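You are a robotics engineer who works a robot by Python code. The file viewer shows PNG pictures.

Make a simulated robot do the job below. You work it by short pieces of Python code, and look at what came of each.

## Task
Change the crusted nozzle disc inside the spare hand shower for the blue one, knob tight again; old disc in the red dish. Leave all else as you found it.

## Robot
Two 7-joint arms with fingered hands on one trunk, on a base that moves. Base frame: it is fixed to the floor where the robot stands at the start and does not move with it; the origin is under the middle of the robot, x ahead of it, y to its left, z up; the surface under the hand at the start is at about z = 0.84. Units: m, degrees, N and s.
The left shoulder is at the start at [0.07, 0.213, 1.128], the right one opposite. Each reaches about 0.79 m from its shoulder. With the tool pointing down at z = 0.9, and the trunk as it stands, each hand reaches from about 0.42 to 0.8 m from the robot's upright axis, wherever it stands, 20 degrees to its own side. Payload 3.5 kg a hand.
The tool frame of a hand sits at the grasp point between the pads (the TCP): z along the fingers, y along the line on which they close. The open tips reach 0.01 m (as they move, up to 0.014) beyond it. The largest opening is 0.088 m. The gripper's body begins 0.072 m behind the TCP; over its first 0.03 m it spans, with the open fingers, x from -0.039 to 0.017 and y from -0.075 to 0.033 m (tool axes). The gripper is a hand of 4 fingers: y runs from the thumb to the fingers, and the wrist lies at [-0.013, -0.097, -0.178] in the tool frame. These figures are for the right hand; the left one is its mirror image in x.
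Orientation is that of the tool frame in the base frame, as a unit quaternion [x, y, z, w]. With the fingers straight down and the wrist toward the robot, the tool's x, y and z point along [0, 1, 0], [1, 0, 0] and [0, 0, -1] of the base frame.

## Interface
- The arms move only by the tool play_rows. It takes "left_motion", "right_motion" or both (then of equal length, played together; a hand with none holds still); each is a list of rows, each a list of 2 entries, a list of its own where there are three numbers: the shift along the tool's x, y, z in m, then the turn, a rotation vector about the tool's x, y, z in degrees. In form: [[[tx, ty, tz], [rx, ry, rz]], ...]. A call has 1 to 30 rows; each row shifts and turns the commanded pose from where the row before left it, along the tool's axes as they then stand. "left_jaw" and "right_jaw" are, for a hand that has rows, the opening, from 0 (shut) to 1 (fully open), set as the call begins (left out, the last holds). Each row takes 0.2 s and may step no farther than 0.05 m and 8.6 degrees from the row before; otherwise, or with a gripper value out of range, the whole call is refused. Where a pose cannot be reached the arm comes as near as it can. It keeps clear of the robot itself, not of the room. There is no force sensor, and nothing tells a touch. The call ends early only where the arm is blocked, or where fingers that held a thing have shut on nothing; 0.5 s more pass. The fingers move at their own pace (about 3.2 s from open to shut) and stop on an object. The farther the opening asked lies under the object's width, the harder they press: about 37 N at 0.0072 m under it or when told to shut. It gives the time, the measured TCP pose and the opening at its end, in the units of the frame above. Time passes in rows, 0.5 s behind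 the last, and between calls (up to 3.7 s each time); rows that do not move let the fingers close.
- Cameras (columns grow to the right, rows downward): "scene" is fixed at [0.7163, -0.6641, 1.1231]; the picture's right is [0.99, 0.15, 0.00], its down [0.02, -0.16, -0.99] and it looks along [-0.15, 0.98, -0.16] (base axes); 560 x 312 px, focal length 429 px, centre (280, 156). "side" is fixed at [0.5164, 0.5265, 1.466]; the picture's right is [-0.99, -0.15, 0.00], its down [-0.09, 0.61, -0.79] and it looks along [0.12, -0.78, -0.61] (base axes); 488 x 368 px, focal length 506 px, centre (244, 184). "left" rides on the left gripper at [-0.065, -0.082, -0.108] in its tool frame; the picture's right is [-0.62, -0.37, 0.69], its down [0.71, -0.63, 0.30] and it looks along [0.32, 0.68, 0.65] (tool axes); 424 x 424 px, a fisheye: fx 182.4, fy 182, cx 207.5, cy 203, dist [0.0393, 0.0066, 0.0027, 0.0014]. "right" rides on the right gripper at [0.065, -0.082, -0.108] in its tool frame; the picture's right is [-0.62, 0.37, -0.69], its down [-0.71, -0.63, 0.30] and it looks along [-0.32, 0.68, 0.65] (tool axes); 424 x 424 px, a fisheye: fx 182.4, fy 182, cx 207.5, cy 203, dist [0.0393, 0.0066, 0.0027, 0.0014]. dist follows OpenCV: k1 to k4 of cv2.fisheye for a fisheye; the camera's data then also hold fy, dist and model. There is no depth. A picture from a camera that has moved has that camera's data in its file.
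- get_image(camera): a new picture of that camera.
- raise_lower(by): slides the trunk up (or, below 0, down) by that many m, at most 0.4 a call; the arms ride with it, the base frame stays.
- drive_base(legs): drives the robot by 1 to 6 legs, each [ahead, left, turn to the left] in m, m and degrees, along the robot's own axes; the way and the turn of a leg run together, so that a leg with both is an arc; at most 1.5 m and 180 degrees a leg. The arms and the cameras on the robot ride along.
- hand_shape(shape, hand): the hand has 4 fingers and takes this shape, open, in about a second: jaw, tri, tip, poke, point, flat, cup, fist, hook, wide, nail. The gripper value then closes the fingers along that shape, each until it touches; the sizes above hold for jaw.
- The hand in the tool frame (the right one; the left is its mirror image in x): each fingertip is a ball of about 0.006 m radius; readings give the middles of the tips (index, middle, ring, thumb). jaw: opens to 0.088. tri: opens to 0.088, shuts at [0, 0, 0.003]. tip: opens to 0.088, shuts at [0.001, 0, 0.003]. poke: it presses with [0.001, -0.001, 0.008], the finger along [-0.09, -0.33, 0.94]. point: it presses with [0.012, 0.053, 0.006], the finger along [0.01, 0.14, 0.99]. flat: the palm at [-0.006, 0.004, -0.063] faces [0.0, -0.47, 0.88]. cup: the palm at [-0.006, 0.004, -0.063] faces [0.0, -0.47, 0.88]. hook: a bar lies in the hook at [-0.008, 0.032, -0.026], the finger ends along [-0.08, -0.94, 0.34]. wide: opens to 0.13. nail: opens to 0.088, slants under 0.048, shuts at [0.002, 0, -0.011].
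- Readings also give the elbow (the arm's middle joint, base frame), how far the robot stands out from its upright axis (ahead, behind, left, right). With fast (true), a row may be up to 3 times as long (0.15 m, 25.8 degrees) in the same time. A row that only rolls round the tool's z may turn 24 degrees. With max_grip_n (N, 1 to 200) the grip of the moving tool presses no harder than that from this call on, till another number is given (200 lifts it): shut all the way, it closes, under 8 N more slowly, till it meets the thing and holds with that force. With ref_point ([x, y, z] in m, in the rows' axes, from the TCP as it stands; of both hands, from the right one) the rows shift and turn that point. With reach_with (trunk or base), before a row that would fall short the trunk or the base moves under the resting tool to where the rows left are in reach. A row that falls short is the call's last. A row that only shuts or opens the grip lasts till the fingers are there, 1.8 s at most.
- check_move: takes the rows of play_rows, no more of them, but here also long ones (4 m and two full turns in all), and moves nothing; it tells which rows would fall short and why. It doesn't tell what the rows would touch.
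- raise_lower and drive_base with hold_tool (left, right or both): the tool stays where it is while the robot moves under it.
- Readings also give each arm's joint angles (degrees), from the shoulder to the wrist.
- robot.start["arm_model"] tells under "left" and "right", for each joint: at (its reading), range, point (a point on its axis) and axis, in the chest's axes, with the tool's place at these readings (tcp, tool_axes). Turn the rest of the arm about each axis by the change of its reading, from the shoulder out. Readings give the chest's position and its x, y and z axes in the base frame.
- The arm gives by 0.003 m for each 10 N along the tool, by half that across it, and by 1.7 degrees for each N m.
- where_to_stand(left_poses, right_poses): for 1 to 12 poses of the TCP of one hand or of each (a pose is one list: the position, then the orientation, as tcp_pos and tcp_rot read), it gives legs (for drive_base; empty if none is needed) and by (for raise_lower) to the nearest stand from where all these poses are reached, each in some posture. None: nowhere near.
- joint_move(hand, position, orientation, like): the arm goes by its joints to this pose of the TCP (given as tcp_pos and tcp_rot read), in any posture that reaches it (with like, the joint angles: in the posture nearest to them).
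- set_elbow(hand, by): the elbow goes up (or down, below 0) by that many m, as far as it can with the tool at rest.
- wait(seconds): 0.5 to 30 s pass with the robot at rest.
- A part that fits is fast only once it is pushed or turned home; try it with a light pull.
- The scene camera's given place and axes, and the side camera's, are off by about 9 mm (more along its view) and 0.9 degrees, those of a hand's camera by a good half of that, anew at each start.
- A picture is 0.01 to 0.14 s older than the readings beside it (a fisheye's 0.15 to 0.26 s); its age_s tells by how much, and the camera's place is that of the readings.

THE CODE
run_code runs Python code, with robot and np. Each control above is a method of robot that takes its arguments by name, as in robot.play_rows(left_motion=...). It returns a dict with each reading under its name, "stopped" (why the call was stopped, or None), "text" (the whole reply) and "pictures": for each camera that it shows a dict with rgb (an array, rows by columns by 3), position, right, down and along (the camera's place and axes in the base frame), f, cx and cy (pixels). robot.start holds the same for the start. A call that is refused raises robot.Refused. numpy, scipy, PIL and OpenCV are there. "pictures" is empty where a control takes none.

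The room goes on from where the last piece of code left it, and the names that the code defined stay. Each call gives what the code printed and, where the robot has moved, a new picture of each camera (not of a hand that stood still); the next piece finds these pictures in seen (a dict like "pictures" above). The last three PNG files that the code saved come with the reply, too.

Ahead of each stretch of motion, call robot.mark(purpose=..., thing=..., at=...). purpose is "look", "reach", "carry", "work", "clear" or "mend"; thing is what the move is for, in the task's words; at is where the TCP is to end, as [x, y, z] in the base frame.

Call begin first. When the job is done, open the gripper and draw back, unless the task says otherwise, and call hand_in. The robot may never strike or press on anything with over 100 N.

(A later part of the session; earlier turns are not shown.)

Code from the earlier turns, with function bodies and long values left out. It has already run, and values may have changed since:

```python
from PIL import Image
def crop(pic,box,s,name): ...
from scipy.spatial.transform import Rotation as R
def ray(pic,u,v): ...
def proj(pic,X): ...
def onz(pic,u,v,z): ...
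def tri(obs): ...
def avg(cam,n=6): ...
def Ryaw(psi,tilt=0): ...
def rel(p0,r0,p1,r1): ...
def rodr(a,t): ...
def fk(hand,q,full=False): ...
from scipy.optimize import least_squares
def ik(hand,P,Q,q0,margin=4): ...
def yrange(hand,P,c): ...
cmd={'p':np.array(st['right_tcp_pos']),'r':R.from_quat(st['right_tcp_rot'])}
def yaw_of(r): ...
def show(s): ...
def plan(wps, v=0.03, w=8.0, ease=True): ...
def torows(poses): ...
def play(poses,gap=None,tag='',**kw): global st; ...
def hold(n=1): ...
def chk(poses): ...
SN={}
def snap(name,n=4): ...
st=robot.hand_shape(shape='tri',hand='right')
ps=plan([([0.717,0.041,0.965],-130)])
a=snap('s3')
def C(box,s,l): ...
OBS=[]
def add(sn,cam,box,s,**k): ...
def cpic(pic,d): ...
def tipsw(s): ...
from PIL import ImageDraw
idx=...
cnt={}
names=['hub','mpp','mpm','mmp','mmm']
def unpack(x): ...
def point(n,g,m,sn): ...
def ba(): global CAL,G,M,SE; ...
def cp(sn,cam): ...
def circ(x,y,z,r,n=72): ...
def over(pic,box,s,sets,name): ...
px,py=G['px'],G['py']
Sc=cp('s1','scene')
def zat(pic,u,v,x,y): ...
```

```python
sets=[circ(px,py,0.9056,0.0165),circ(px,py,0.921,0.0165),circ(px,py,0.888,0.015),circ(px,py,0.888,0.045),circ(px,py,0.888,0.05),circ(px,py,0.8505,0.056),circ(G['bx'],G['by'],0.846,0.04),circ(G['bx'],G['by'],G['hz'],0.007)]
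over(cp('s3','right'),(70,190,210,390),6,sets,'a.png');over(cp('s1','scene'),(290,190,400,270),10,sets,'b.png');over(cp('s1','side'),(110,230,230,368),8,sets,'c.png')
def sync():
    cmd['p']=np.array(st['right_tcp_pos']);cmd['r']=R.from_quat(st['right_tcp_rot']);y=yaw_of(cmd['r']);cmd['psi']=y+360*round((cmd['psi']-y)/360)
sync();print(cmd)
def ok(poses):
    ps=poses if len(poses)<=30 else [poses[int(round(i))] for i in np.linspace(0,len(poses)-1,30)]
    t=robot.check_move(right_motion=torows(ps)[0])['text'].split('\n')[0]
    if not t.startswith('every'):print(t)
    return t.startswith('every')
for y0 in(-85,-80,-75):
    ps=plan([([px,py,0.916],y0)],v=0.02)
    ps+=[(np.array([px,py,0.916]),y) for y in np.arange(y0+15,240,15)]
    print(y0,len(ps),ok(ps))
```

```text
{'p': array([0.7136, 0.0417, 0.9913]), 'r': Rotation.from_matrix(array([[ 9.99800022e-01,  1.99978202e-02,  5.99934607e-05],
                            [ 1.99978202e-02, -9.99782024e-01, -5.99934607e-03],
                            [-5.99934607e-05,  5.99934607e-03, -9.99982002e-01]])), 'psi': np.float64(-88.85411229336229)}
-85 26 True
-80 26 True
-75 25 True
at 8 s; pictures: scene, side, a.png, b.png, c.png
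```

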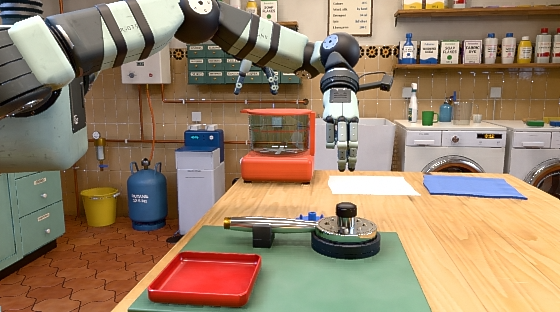

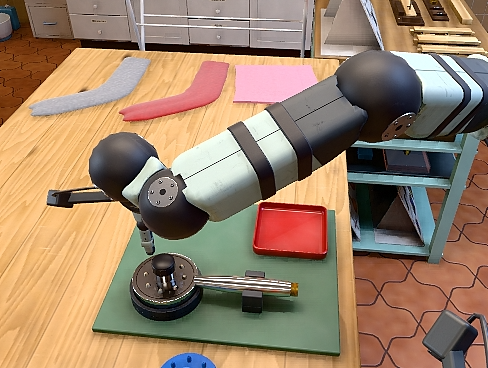

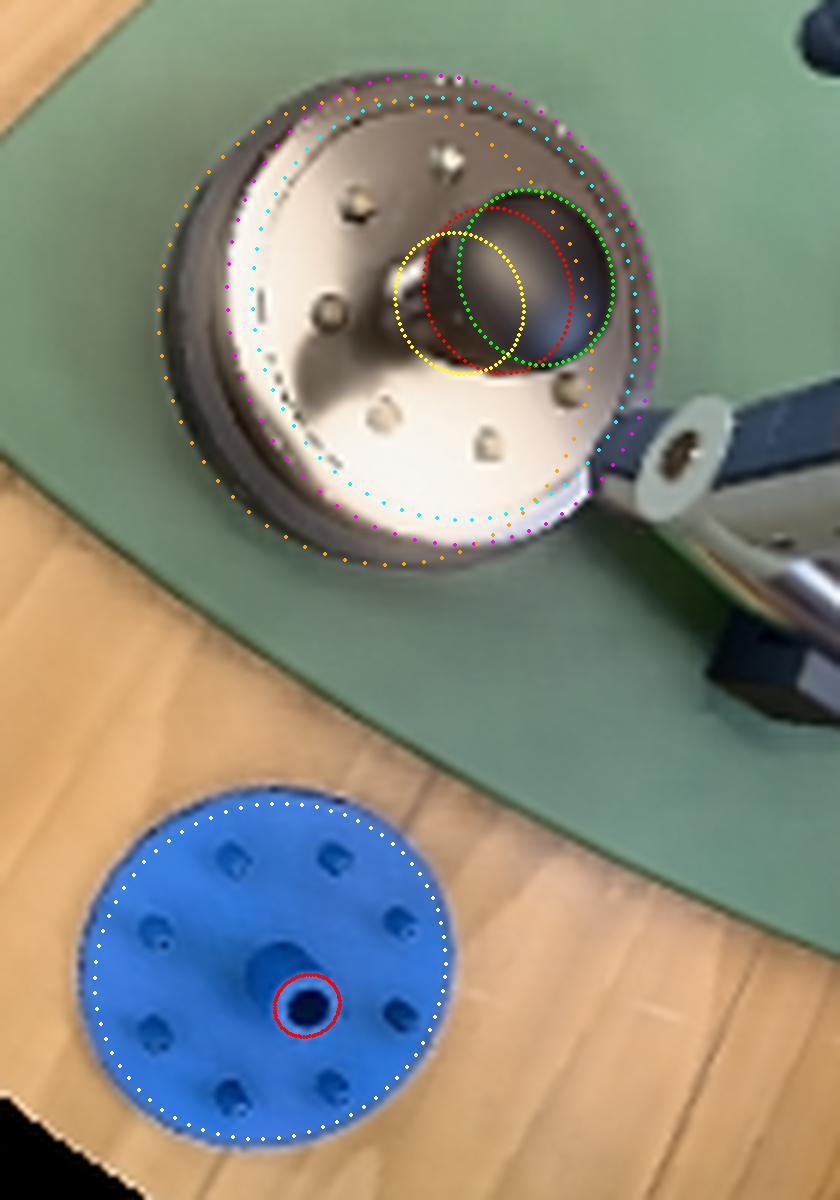

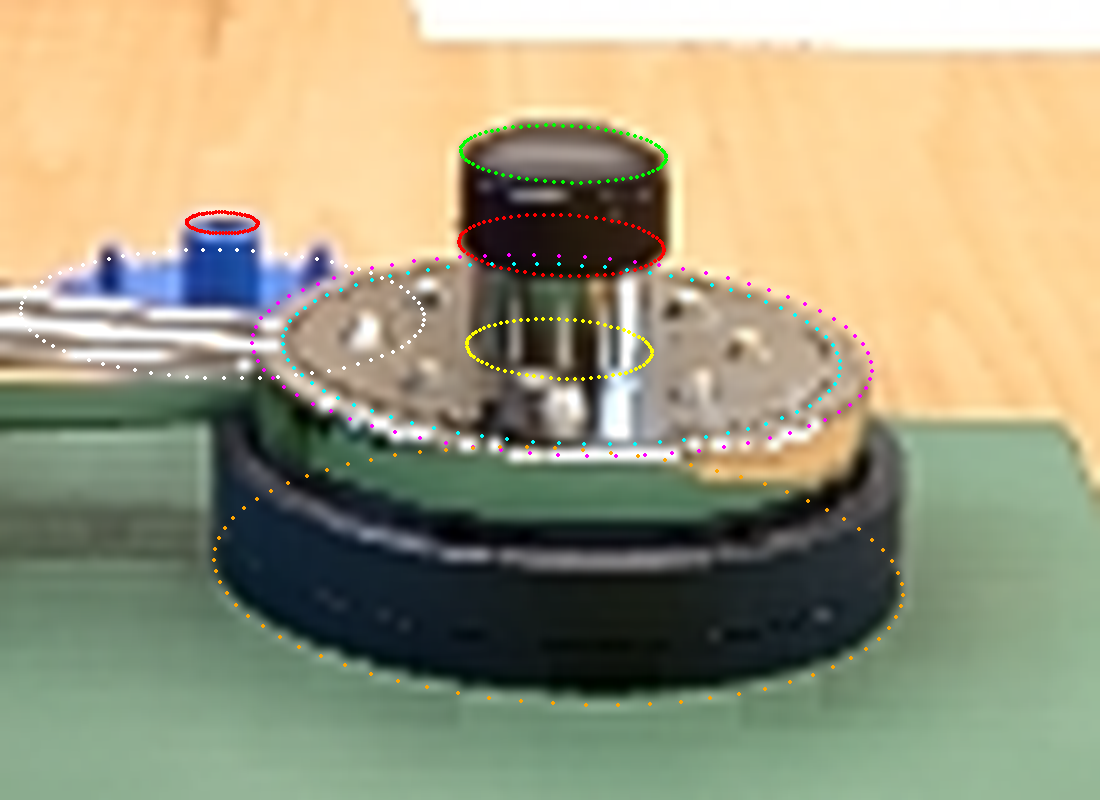

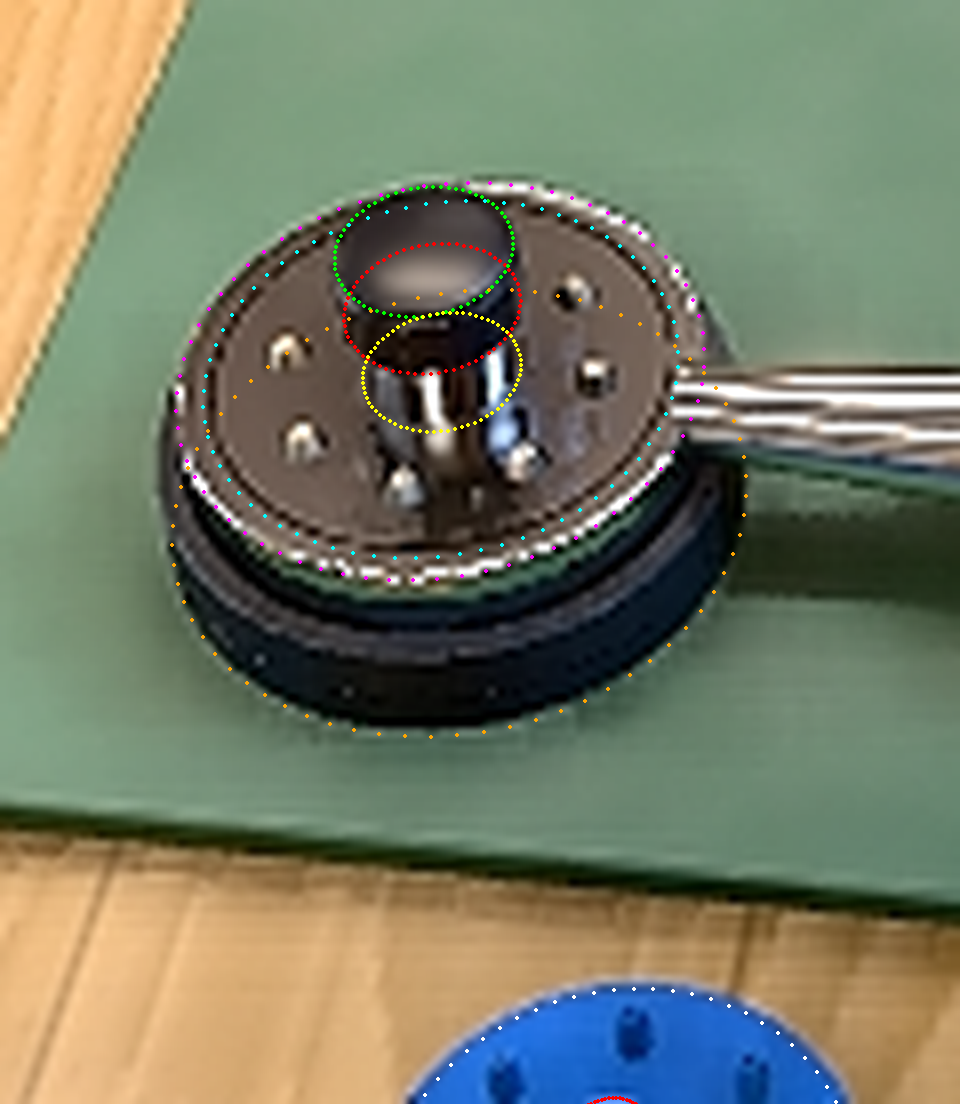

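```python
def go(poses,**kw):
    if not ok(poses): raise RuntimeError('not in reach')
    s=play(poses,**kw)
    ex=[l for l in s['text'].split('\n') if not l.startswith(('left_','right_','t:','trunk travel','robot x','stands','chest'))]
    if ex: print(ex)
    if any('out of reach' in l for l in ex) or s['stopped']:
        sync(); raise RuntimeError('stopped')
    return s
robot.mark(purpose='reach',thing='knob of the hand shower',at=[px,py,0.9165])
go(plan([([px,py,0.95],-80,0.02),([px,py,0.9165],-80,0.012)]),gap=0.052)
a=snap('s4')
def head(px,py,dz=0): return [circ(px,py,0.9056+dz,0.0165),circ(px,py,0.921+dz,0.0165),circ(px,py,0.888,0.05),circ(px,py,G['pz'],0.03,8)]
over(cp('s4','right'),(100,150,280,330),6,head(px,py)+[tipsw(st)],'a.png');over(cp('s4','scene'),(290,180,400,270),10,[tipsw(st)],'b.png')
```

```text
t 9.8 stopped None pos [0.7143, 0.0333, 0.9157] yaw -80.2 tilt [0.22 0.13] gap 0.0504
  err mm [-0.9 -0.7 -0.8] tips [[0.0068, 0.0313, 0.0031], [-0.0068, 0.0322, 0.0031], [-0.0214, -0.0058, -0.0466], [0.0006, -0.0315, 0.002]] q [115.7, -12.4, 9.9, 62.1, 68.6, -52.2, 64.0] chest [0.1113, 0.0257, 1.1288]
["right joints allow a turn about the tool's z of: [150.0, -340.0]"]
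at 10 s; pictures: scene, right, side, a.png, b.png
```

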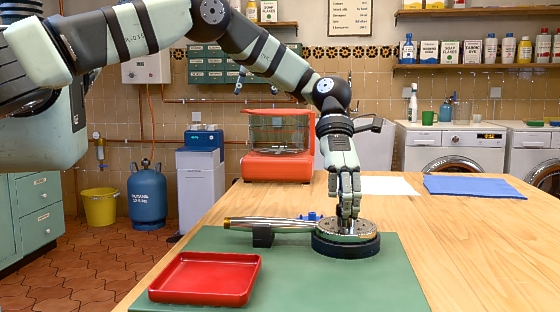

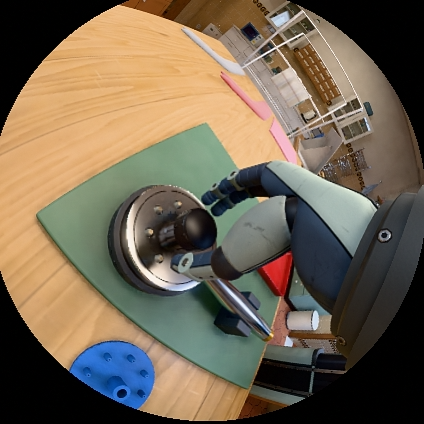

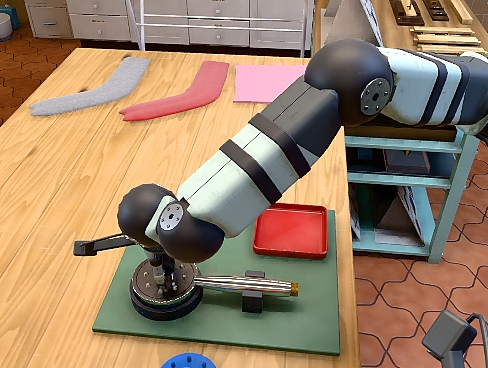

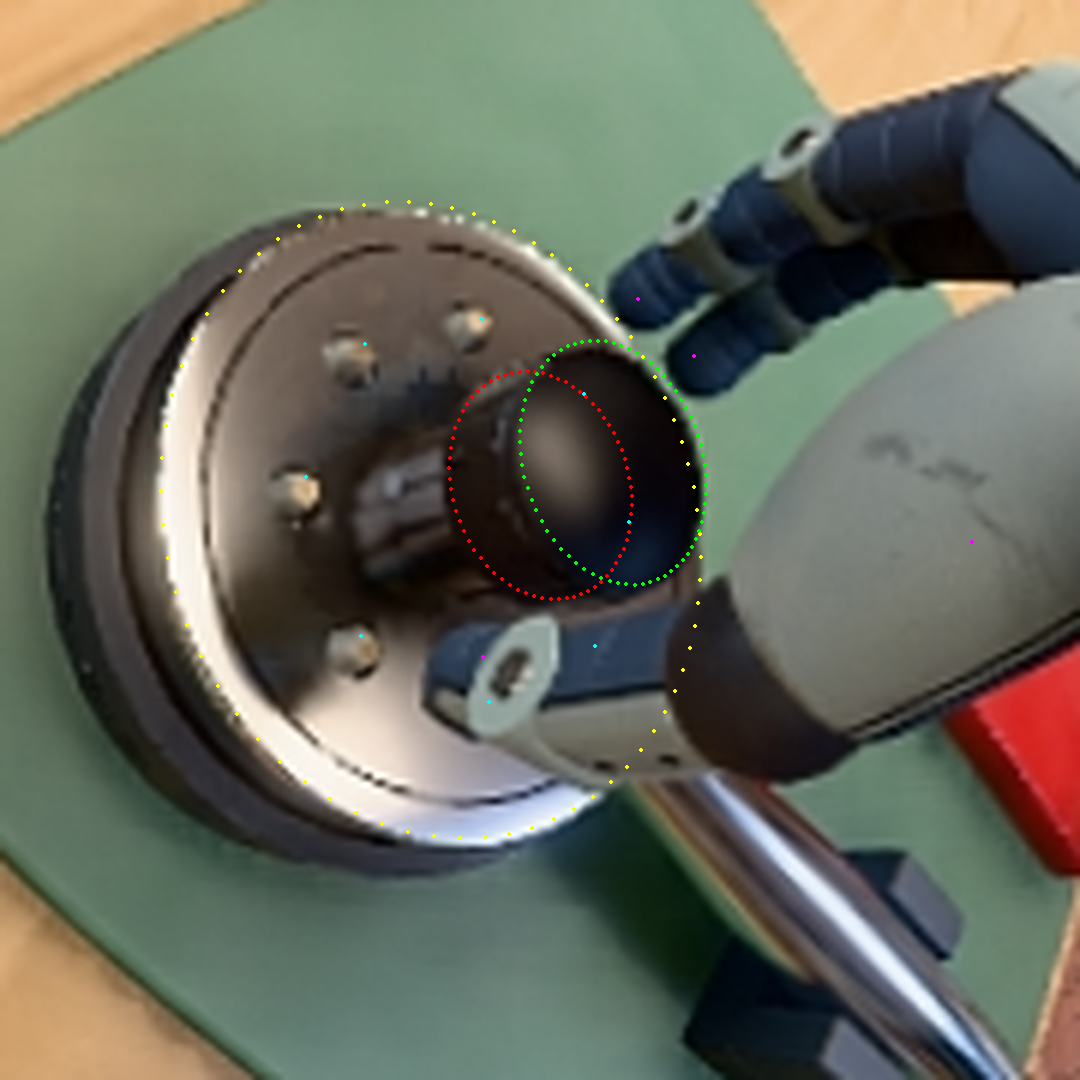

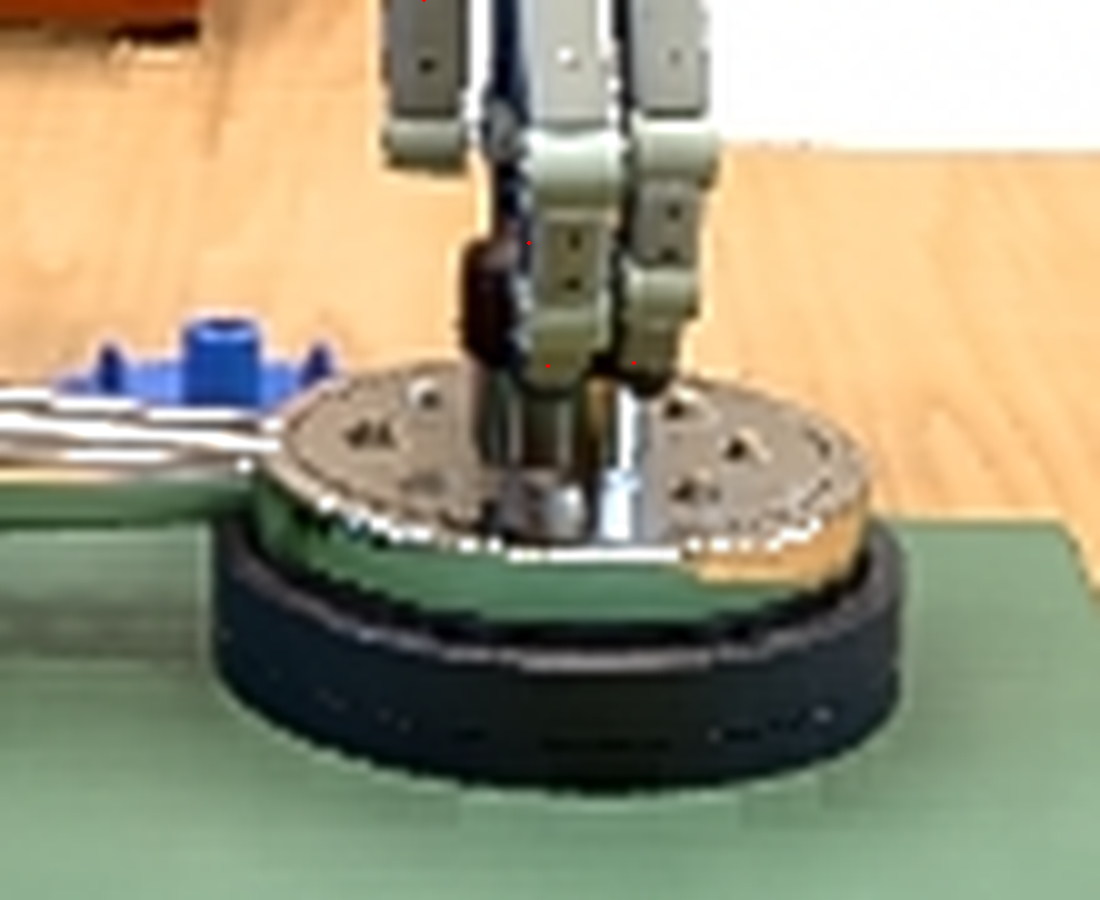

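```python
add('s4','right',(100,150),6,pn7=(467,327),pn0=(351,358),pn1=(298,494),pn2=(354,650),tip0=(645,295),tip1=(702,360))
add('s4','scene',(290,180),10,tip1=(556,357),tip0=(645,360))
ba()
print(SE['s4'][:3]*1000,np.degrees(SE['s4'][3:]))
p=cp('s4','right')
over(p,(20,110,280,424),4,[np.array(list(M.values())),circ(G['bx'],G['by'],G['hz'],0.007),np.array([point('bn%d'%i,G,M,0) for i in range(8)])]+head(G['px'],G['py']),'a.png')
# noise between the readings' TCP and the camera's given place
for sn in ['s0','s1','s2','s3','s4']:
    s=SN[sn]['st'];r=R.from_quat(s['right_tcp_rot']);print(sn,r.inv().apply(SN[sn]['right']['position']-np.array(s['right_tcp_pos'])).round(4),r.inv().apply(SN[sn]['right']['along']).round(4))
```

```text
right [2.8 5.7 2.5] [-0.25 -0.29  0.04]
scene [-2.5  2.3 15.9] [-0.63 -0.17  0.31]
side [  4.3  -1.1 -11.9] [-0.11 -0.4   0.1 ]
{'px': (0.7151, 0.0004), 'py': (0.0345, 0.0005), 'pz': (0.8891, 0.0007), 'pr': (0.0302, 0.0002), 'pa': (2.1674, 0.3506), 'bx': (0.6491, 0.0007), 'by': (0.173, 0.0009), 'bz': (0.8506, 0.0012), 'ba': (8.5514, 0.3855), 'hz': (0.8631, 0.0012), 'mz': (0.849, 0.0009)} {'mpp': array([0.806 , 0.1172, 0.849 ]), 'mpm': array([ 0.8176, -0.1927,  0.849 ]), 'mmp': array([0.446 , 0.1025, 0.849 ]), 'mmm': array([ 0.4565, -0.2047,  0.849 ])}
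rms 0.5732489818827184 [(['s0', 'right', 'mmm'], array([-0.1,  2. ])), (['s4', 'right', 'tip0'], array([-1.4,  1.5]))]
[ 0.20549083 -0.30317763  0.12320177] [0.03655838 0.02344372 0.00372266]
s0 [ 0.0643 -0.0836 -0.1078] [-0.3239  0.6836  0.6542]
s1 [ 0.0676 -0.0825 -0.1078] [-0.3267  0.6814  0.655 ]
s2 [ 0.0669 -0.0833 -0.1078] [-0.3261  0.6827  0.6539]
s3 [ 0.065  -0.0823 -0.108 ] [-0.3234  0.6839  0.6541]
s4 [ 0.0658 -0.0836 -0.1087] [-0.3266  0.6835  0.6528]
at 10 s; pictures: a.png
```

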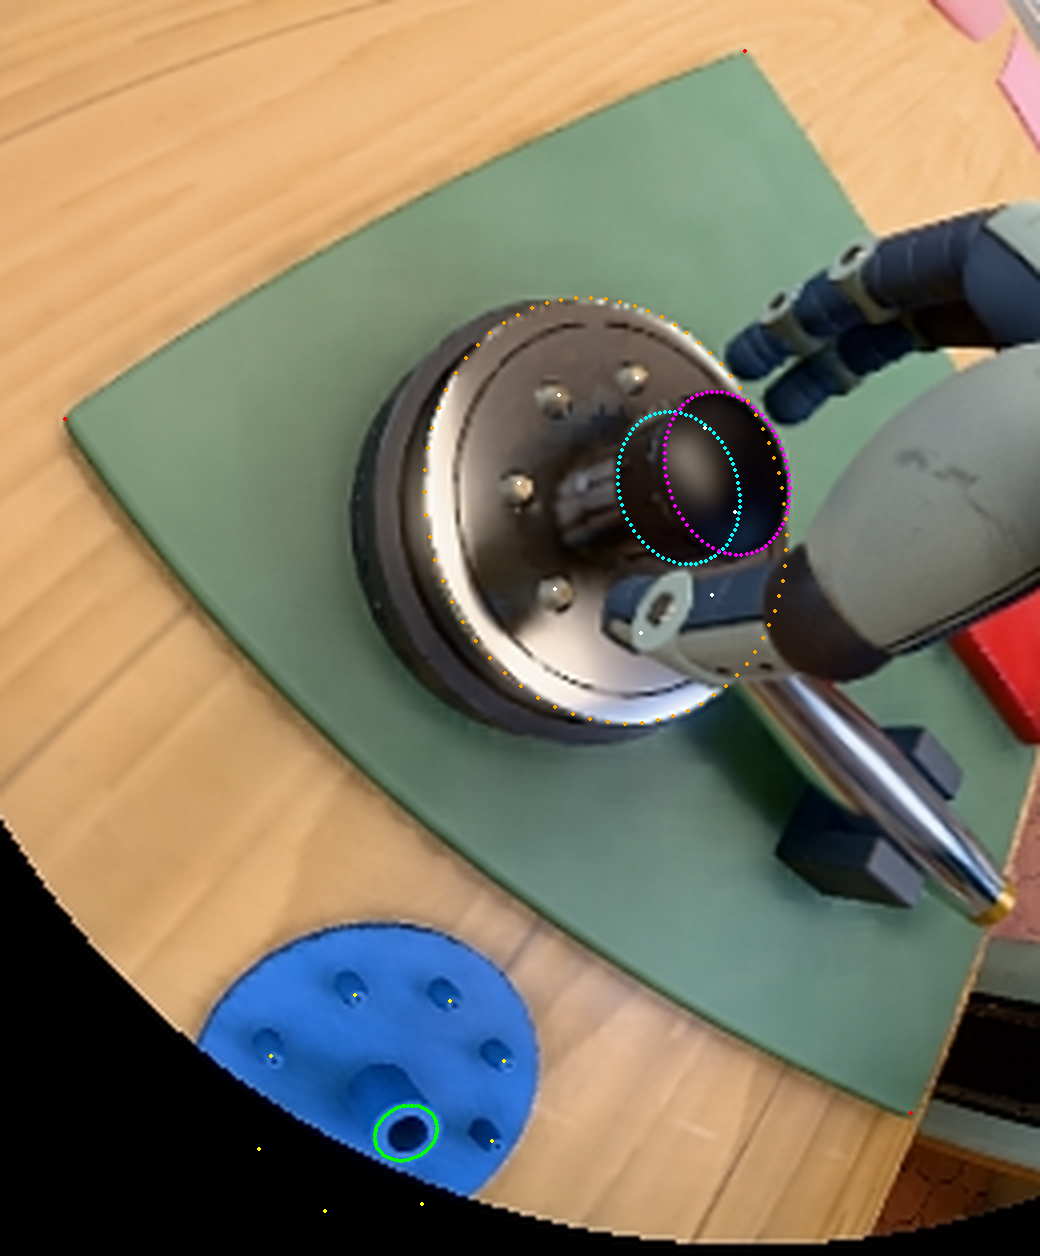

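```python
add('s4','right',(20,110),4,hub=(406,1134),mpp=(65,421),mpm=(746,51),mmp=(914,1113))
go(hold(1),gap=0.0,max_grip_n=30);a=snap('s5')
crop(a['right'],(100,150,280,330),6,'a.png')
robot.mark(purpose='work',thing='knob of the hand shower',at=[px,py,0.917])
def turn(dpsi,dz=0,w=15,ramp=(0.4,0.75)):
    n=max(1,int(np.ceil(abs(dpsi)/w+(2*len(ramp)-2*sum(ramp))-1e-6)));d=np.ones(n)
    for i,f in enumerate(ramp):
        if n>2*i+1:d[i]=d[-1-i]=f
    s=np.cumsum(d)/d.sum()
    return [(cmd['p']+[0,0,dz*t],cmd['psi']+dpsi*t) for t in s]
go(turn(90,0.0004,w=12));a=snap('s6')
crop(a['right'],(100,150,280,330),6,'b.png');crop(a['scene'],(290,180,400,270),10,'c.png')
```

```text
t 11.7 stopped None pos [0.714, 0.0343, 0.9173] yaw -80.4 tilt [0.23 0.02] gap 0.023
  err mm [-1.2  0.3  0.8] tips [[0.0084, 0.0177, 0.0033], [-0.0087, 0.0187, 0.0031], [-0.0212, -0.0063, -0.0506], [0.0, -0.0186, 0.0021]] q [115.7, -12.4, 10.0, 62.2, 68.6, -52.1, 64.1] chest [0.1109, 0.0258, 1.1288]
["right joints allow a turn about the tool's z of: [150.0, -340.0]"]
t 14.8 stopped None pos [0.7146, 0.0338, 0.917] yaw 9.7 tilt [0.16 0.01] gap 0.0225
  err mm [-0.6 -0.2  0.1] tips [[0.0084, 0.0177, 0.0033], [-0.0067, 0.0177, 0.0031], [-0.0211, -0.0036, -0.0549], [0.0007, -0.0177, 0.0022]] q [139.1, 10.5, 9.6, 109.3, 20.7, 7.4, 6.2] chest [0.1113, 0.025, 1.1288]
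["right joints allow a turn about the tool's z of: [240.0, -250.0]"]
at 15 s; pictures: scene, right, side, a.png, b.png, c.png
```

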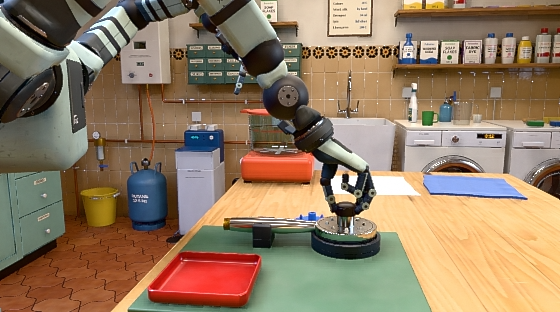

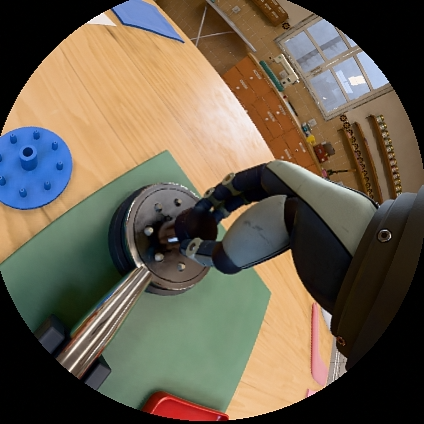

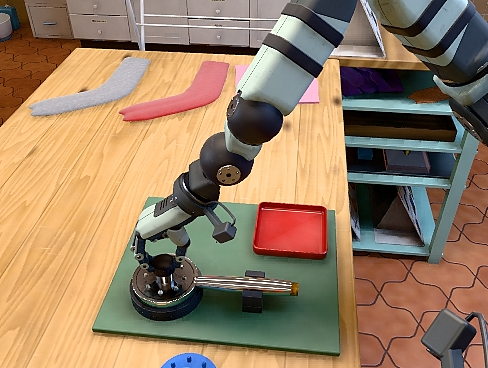

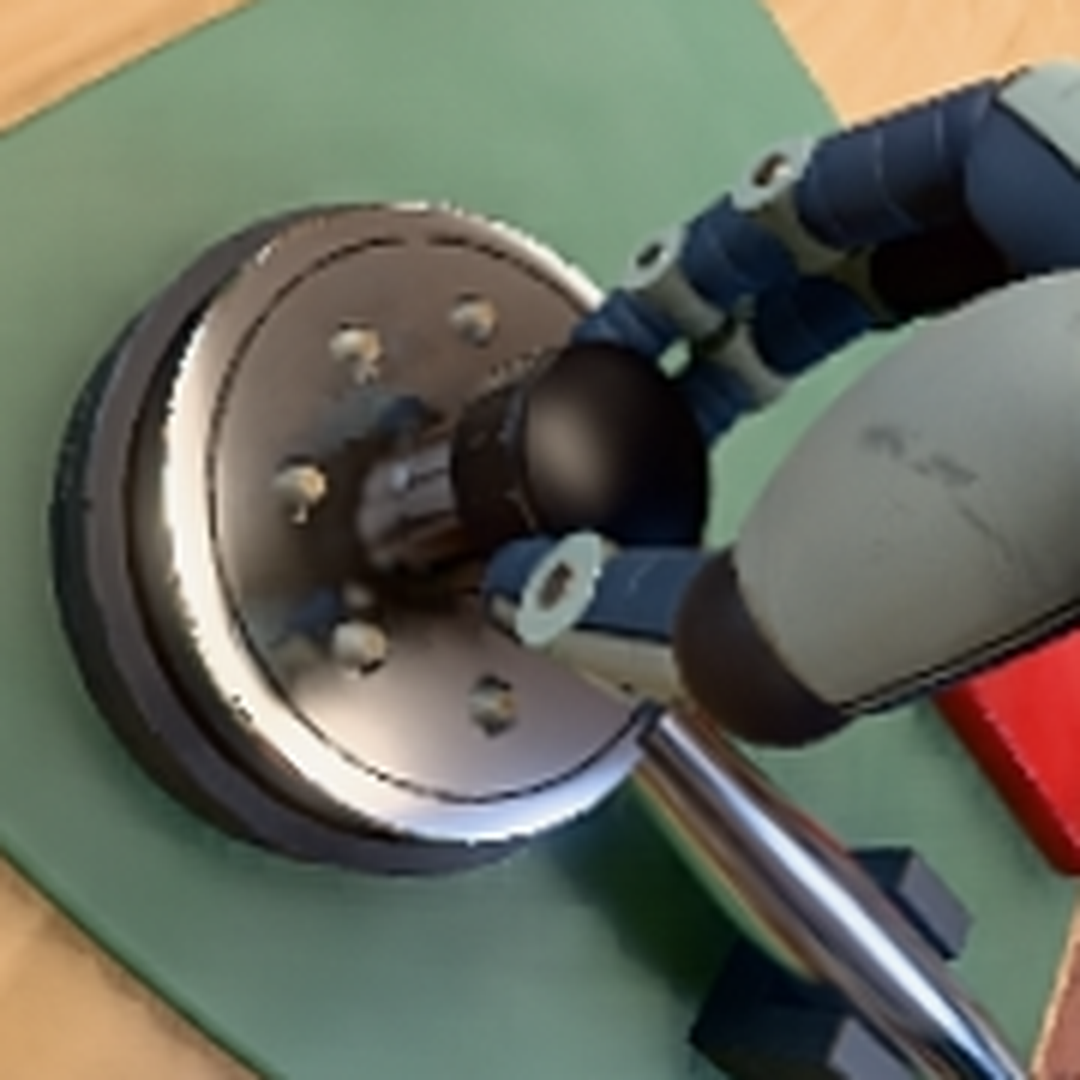

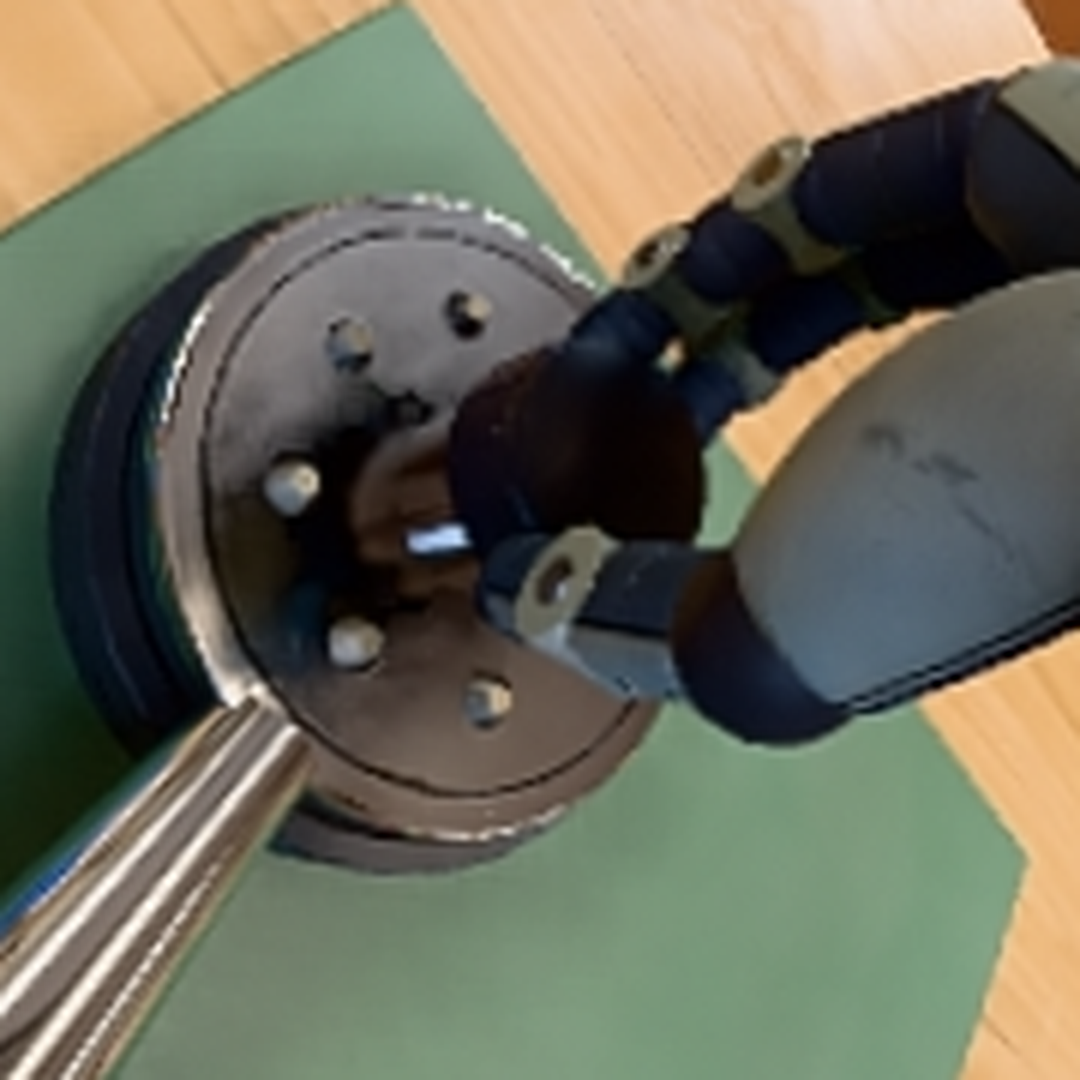

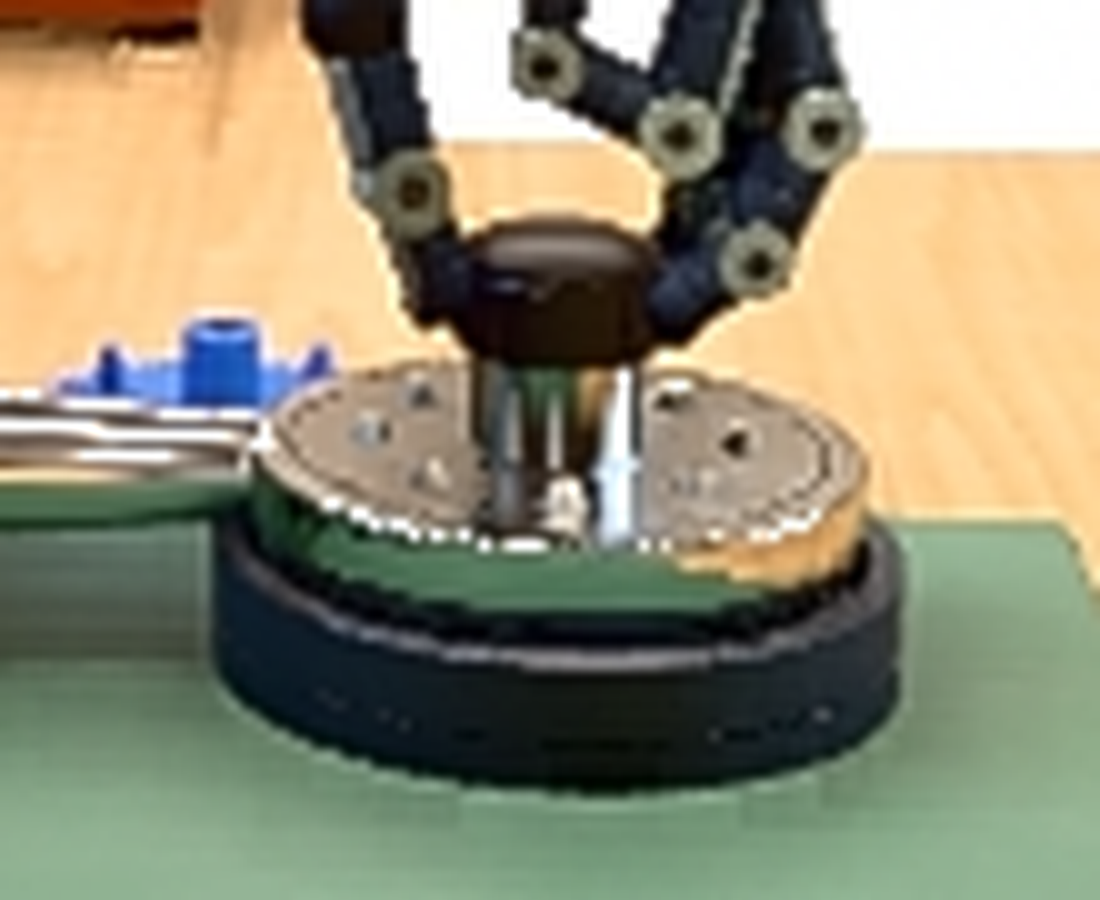

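```python
go(turn(220,0.0008,w=18));a=snap('s7')
crop(a['right'],(100,150,280,330),6,'b.png');crop(a['scene'],(290,180,400,270),10,'c.png');crop(a['side'],(110,230,230,340),9,'a.png')
```

```text
t 18.8 stopped None pos [0.7148, 0.0337, 0.9174] yaw -130.1 tilt [-0.28  0.23] gap 0.0222
  err mm [-0.4 -0.3 -0.3] tips [[0.0062, 0.0182, 0.0034], [-0.0128, 0.0154, 0.0029], [-0.0217, -0.004, -0.055], [-0.0023, -0.0184, 0.0017]] q [101.8, 2.7, -1.3, 29.6, -46.3, -112.0, -159.7] chest [0.1117, 0.0263, 1.122]
["right joints allow a turn about the tool's z of: [360.0, -30.0]"]
at 19 s; pictures: scene, right, side, b.png, c.png, a.png
```

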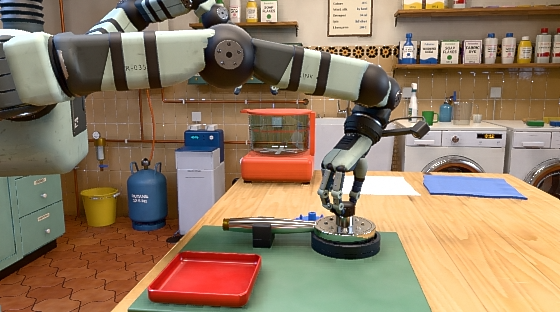

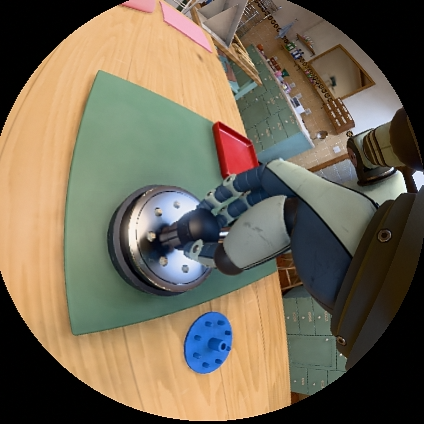

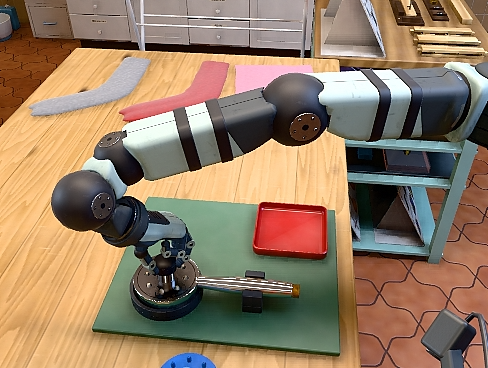

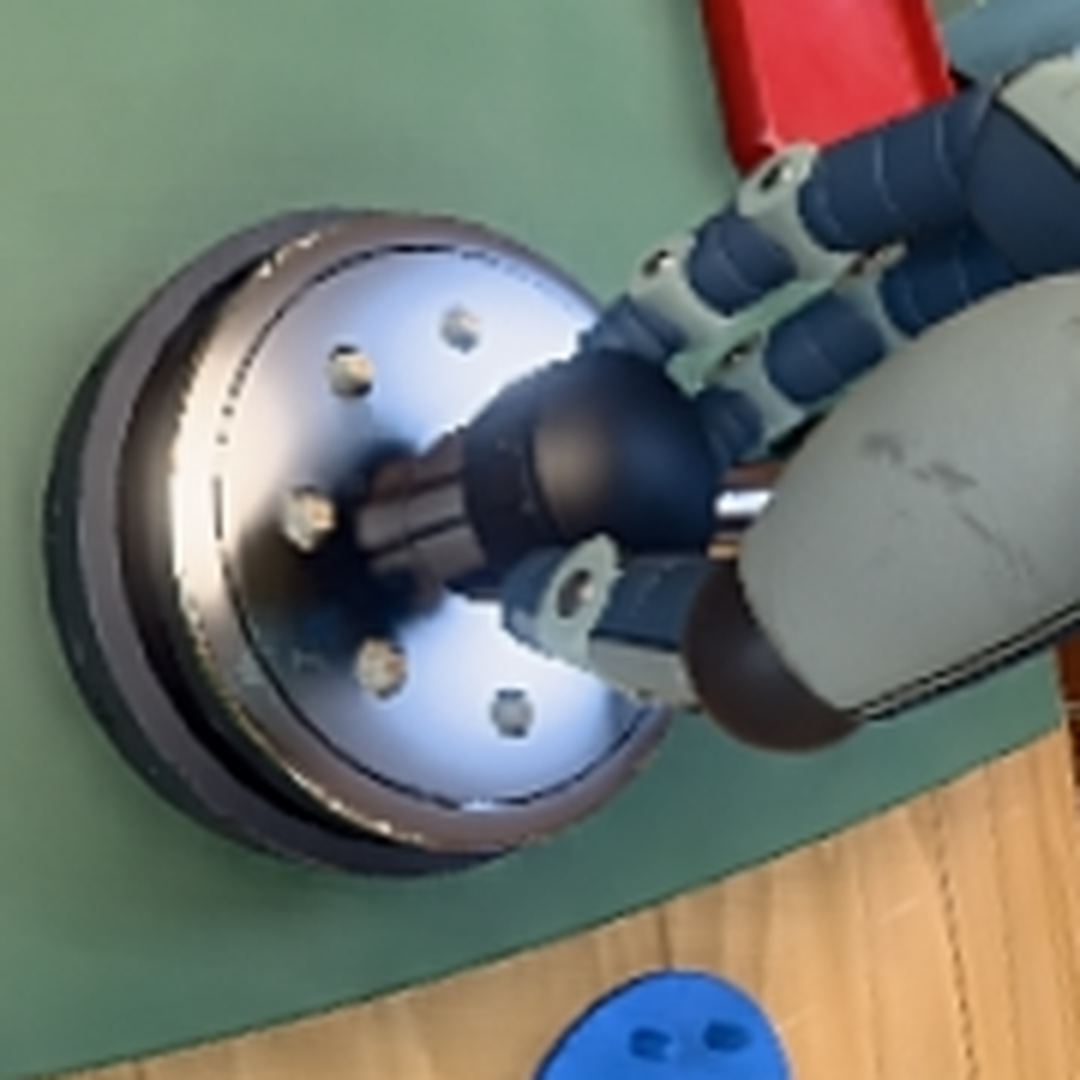

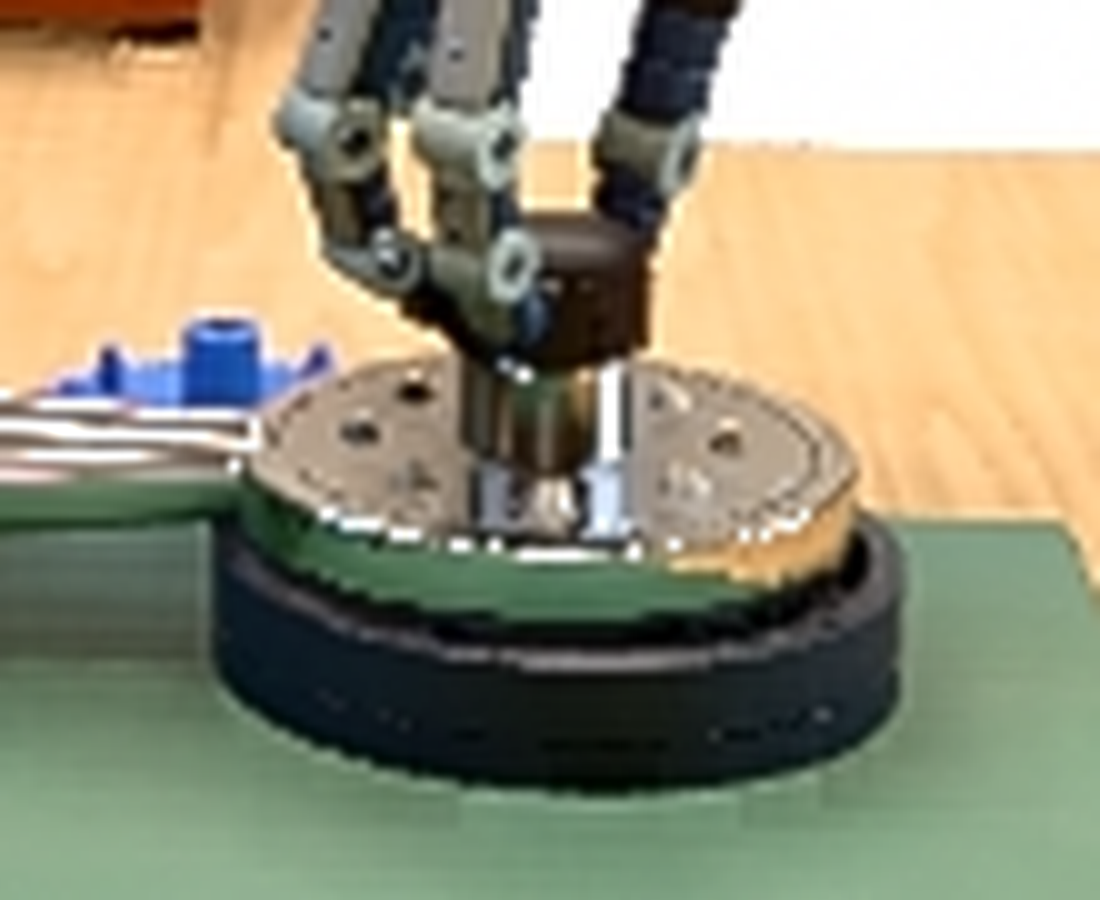

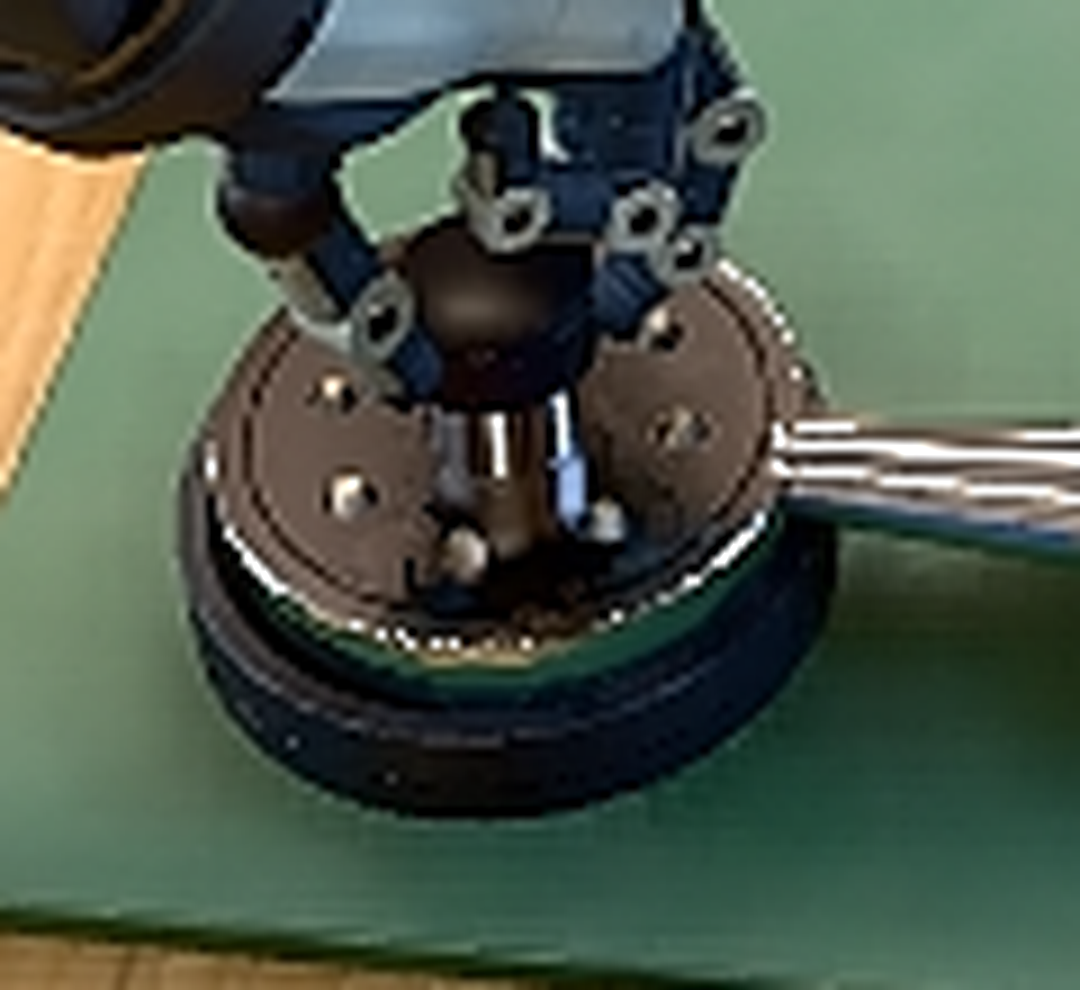

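```python
go(plan([(cmd['p']+[0,0,0.004],cmd['psi'])],v=0.002,ease=False));a=snap('s8')
crop(a['right'],(100,150,280,330),6,'b.png');crop(a['scene'],(290,180,400,270),10,'c.png')
```

```text
t 19.7 stopped None pos [0.7148, 0.0361, 0.9217] yaw -130.1 tilt [-0.24  0.33] gap 0.0213
  err mm [-0.4  2.1  0. ] tips [[0.0062, 0.0182, 0.0034], [-0.008, 0.0175, 0.0026], [-0.0217, -0.004, -0.055], [-0.0024, -0.0179, 0.0019]] q [102.1, 2.6, -1.0, 29.4, -45.8, -112.4, -160.0] chest [0.1116, 0.0264, 1.122]
["right joints allow a turn about the tool's z of: [360.0, -30.0]"]
at 20 s; pictures: scene, right, side, b.png, c.png
```

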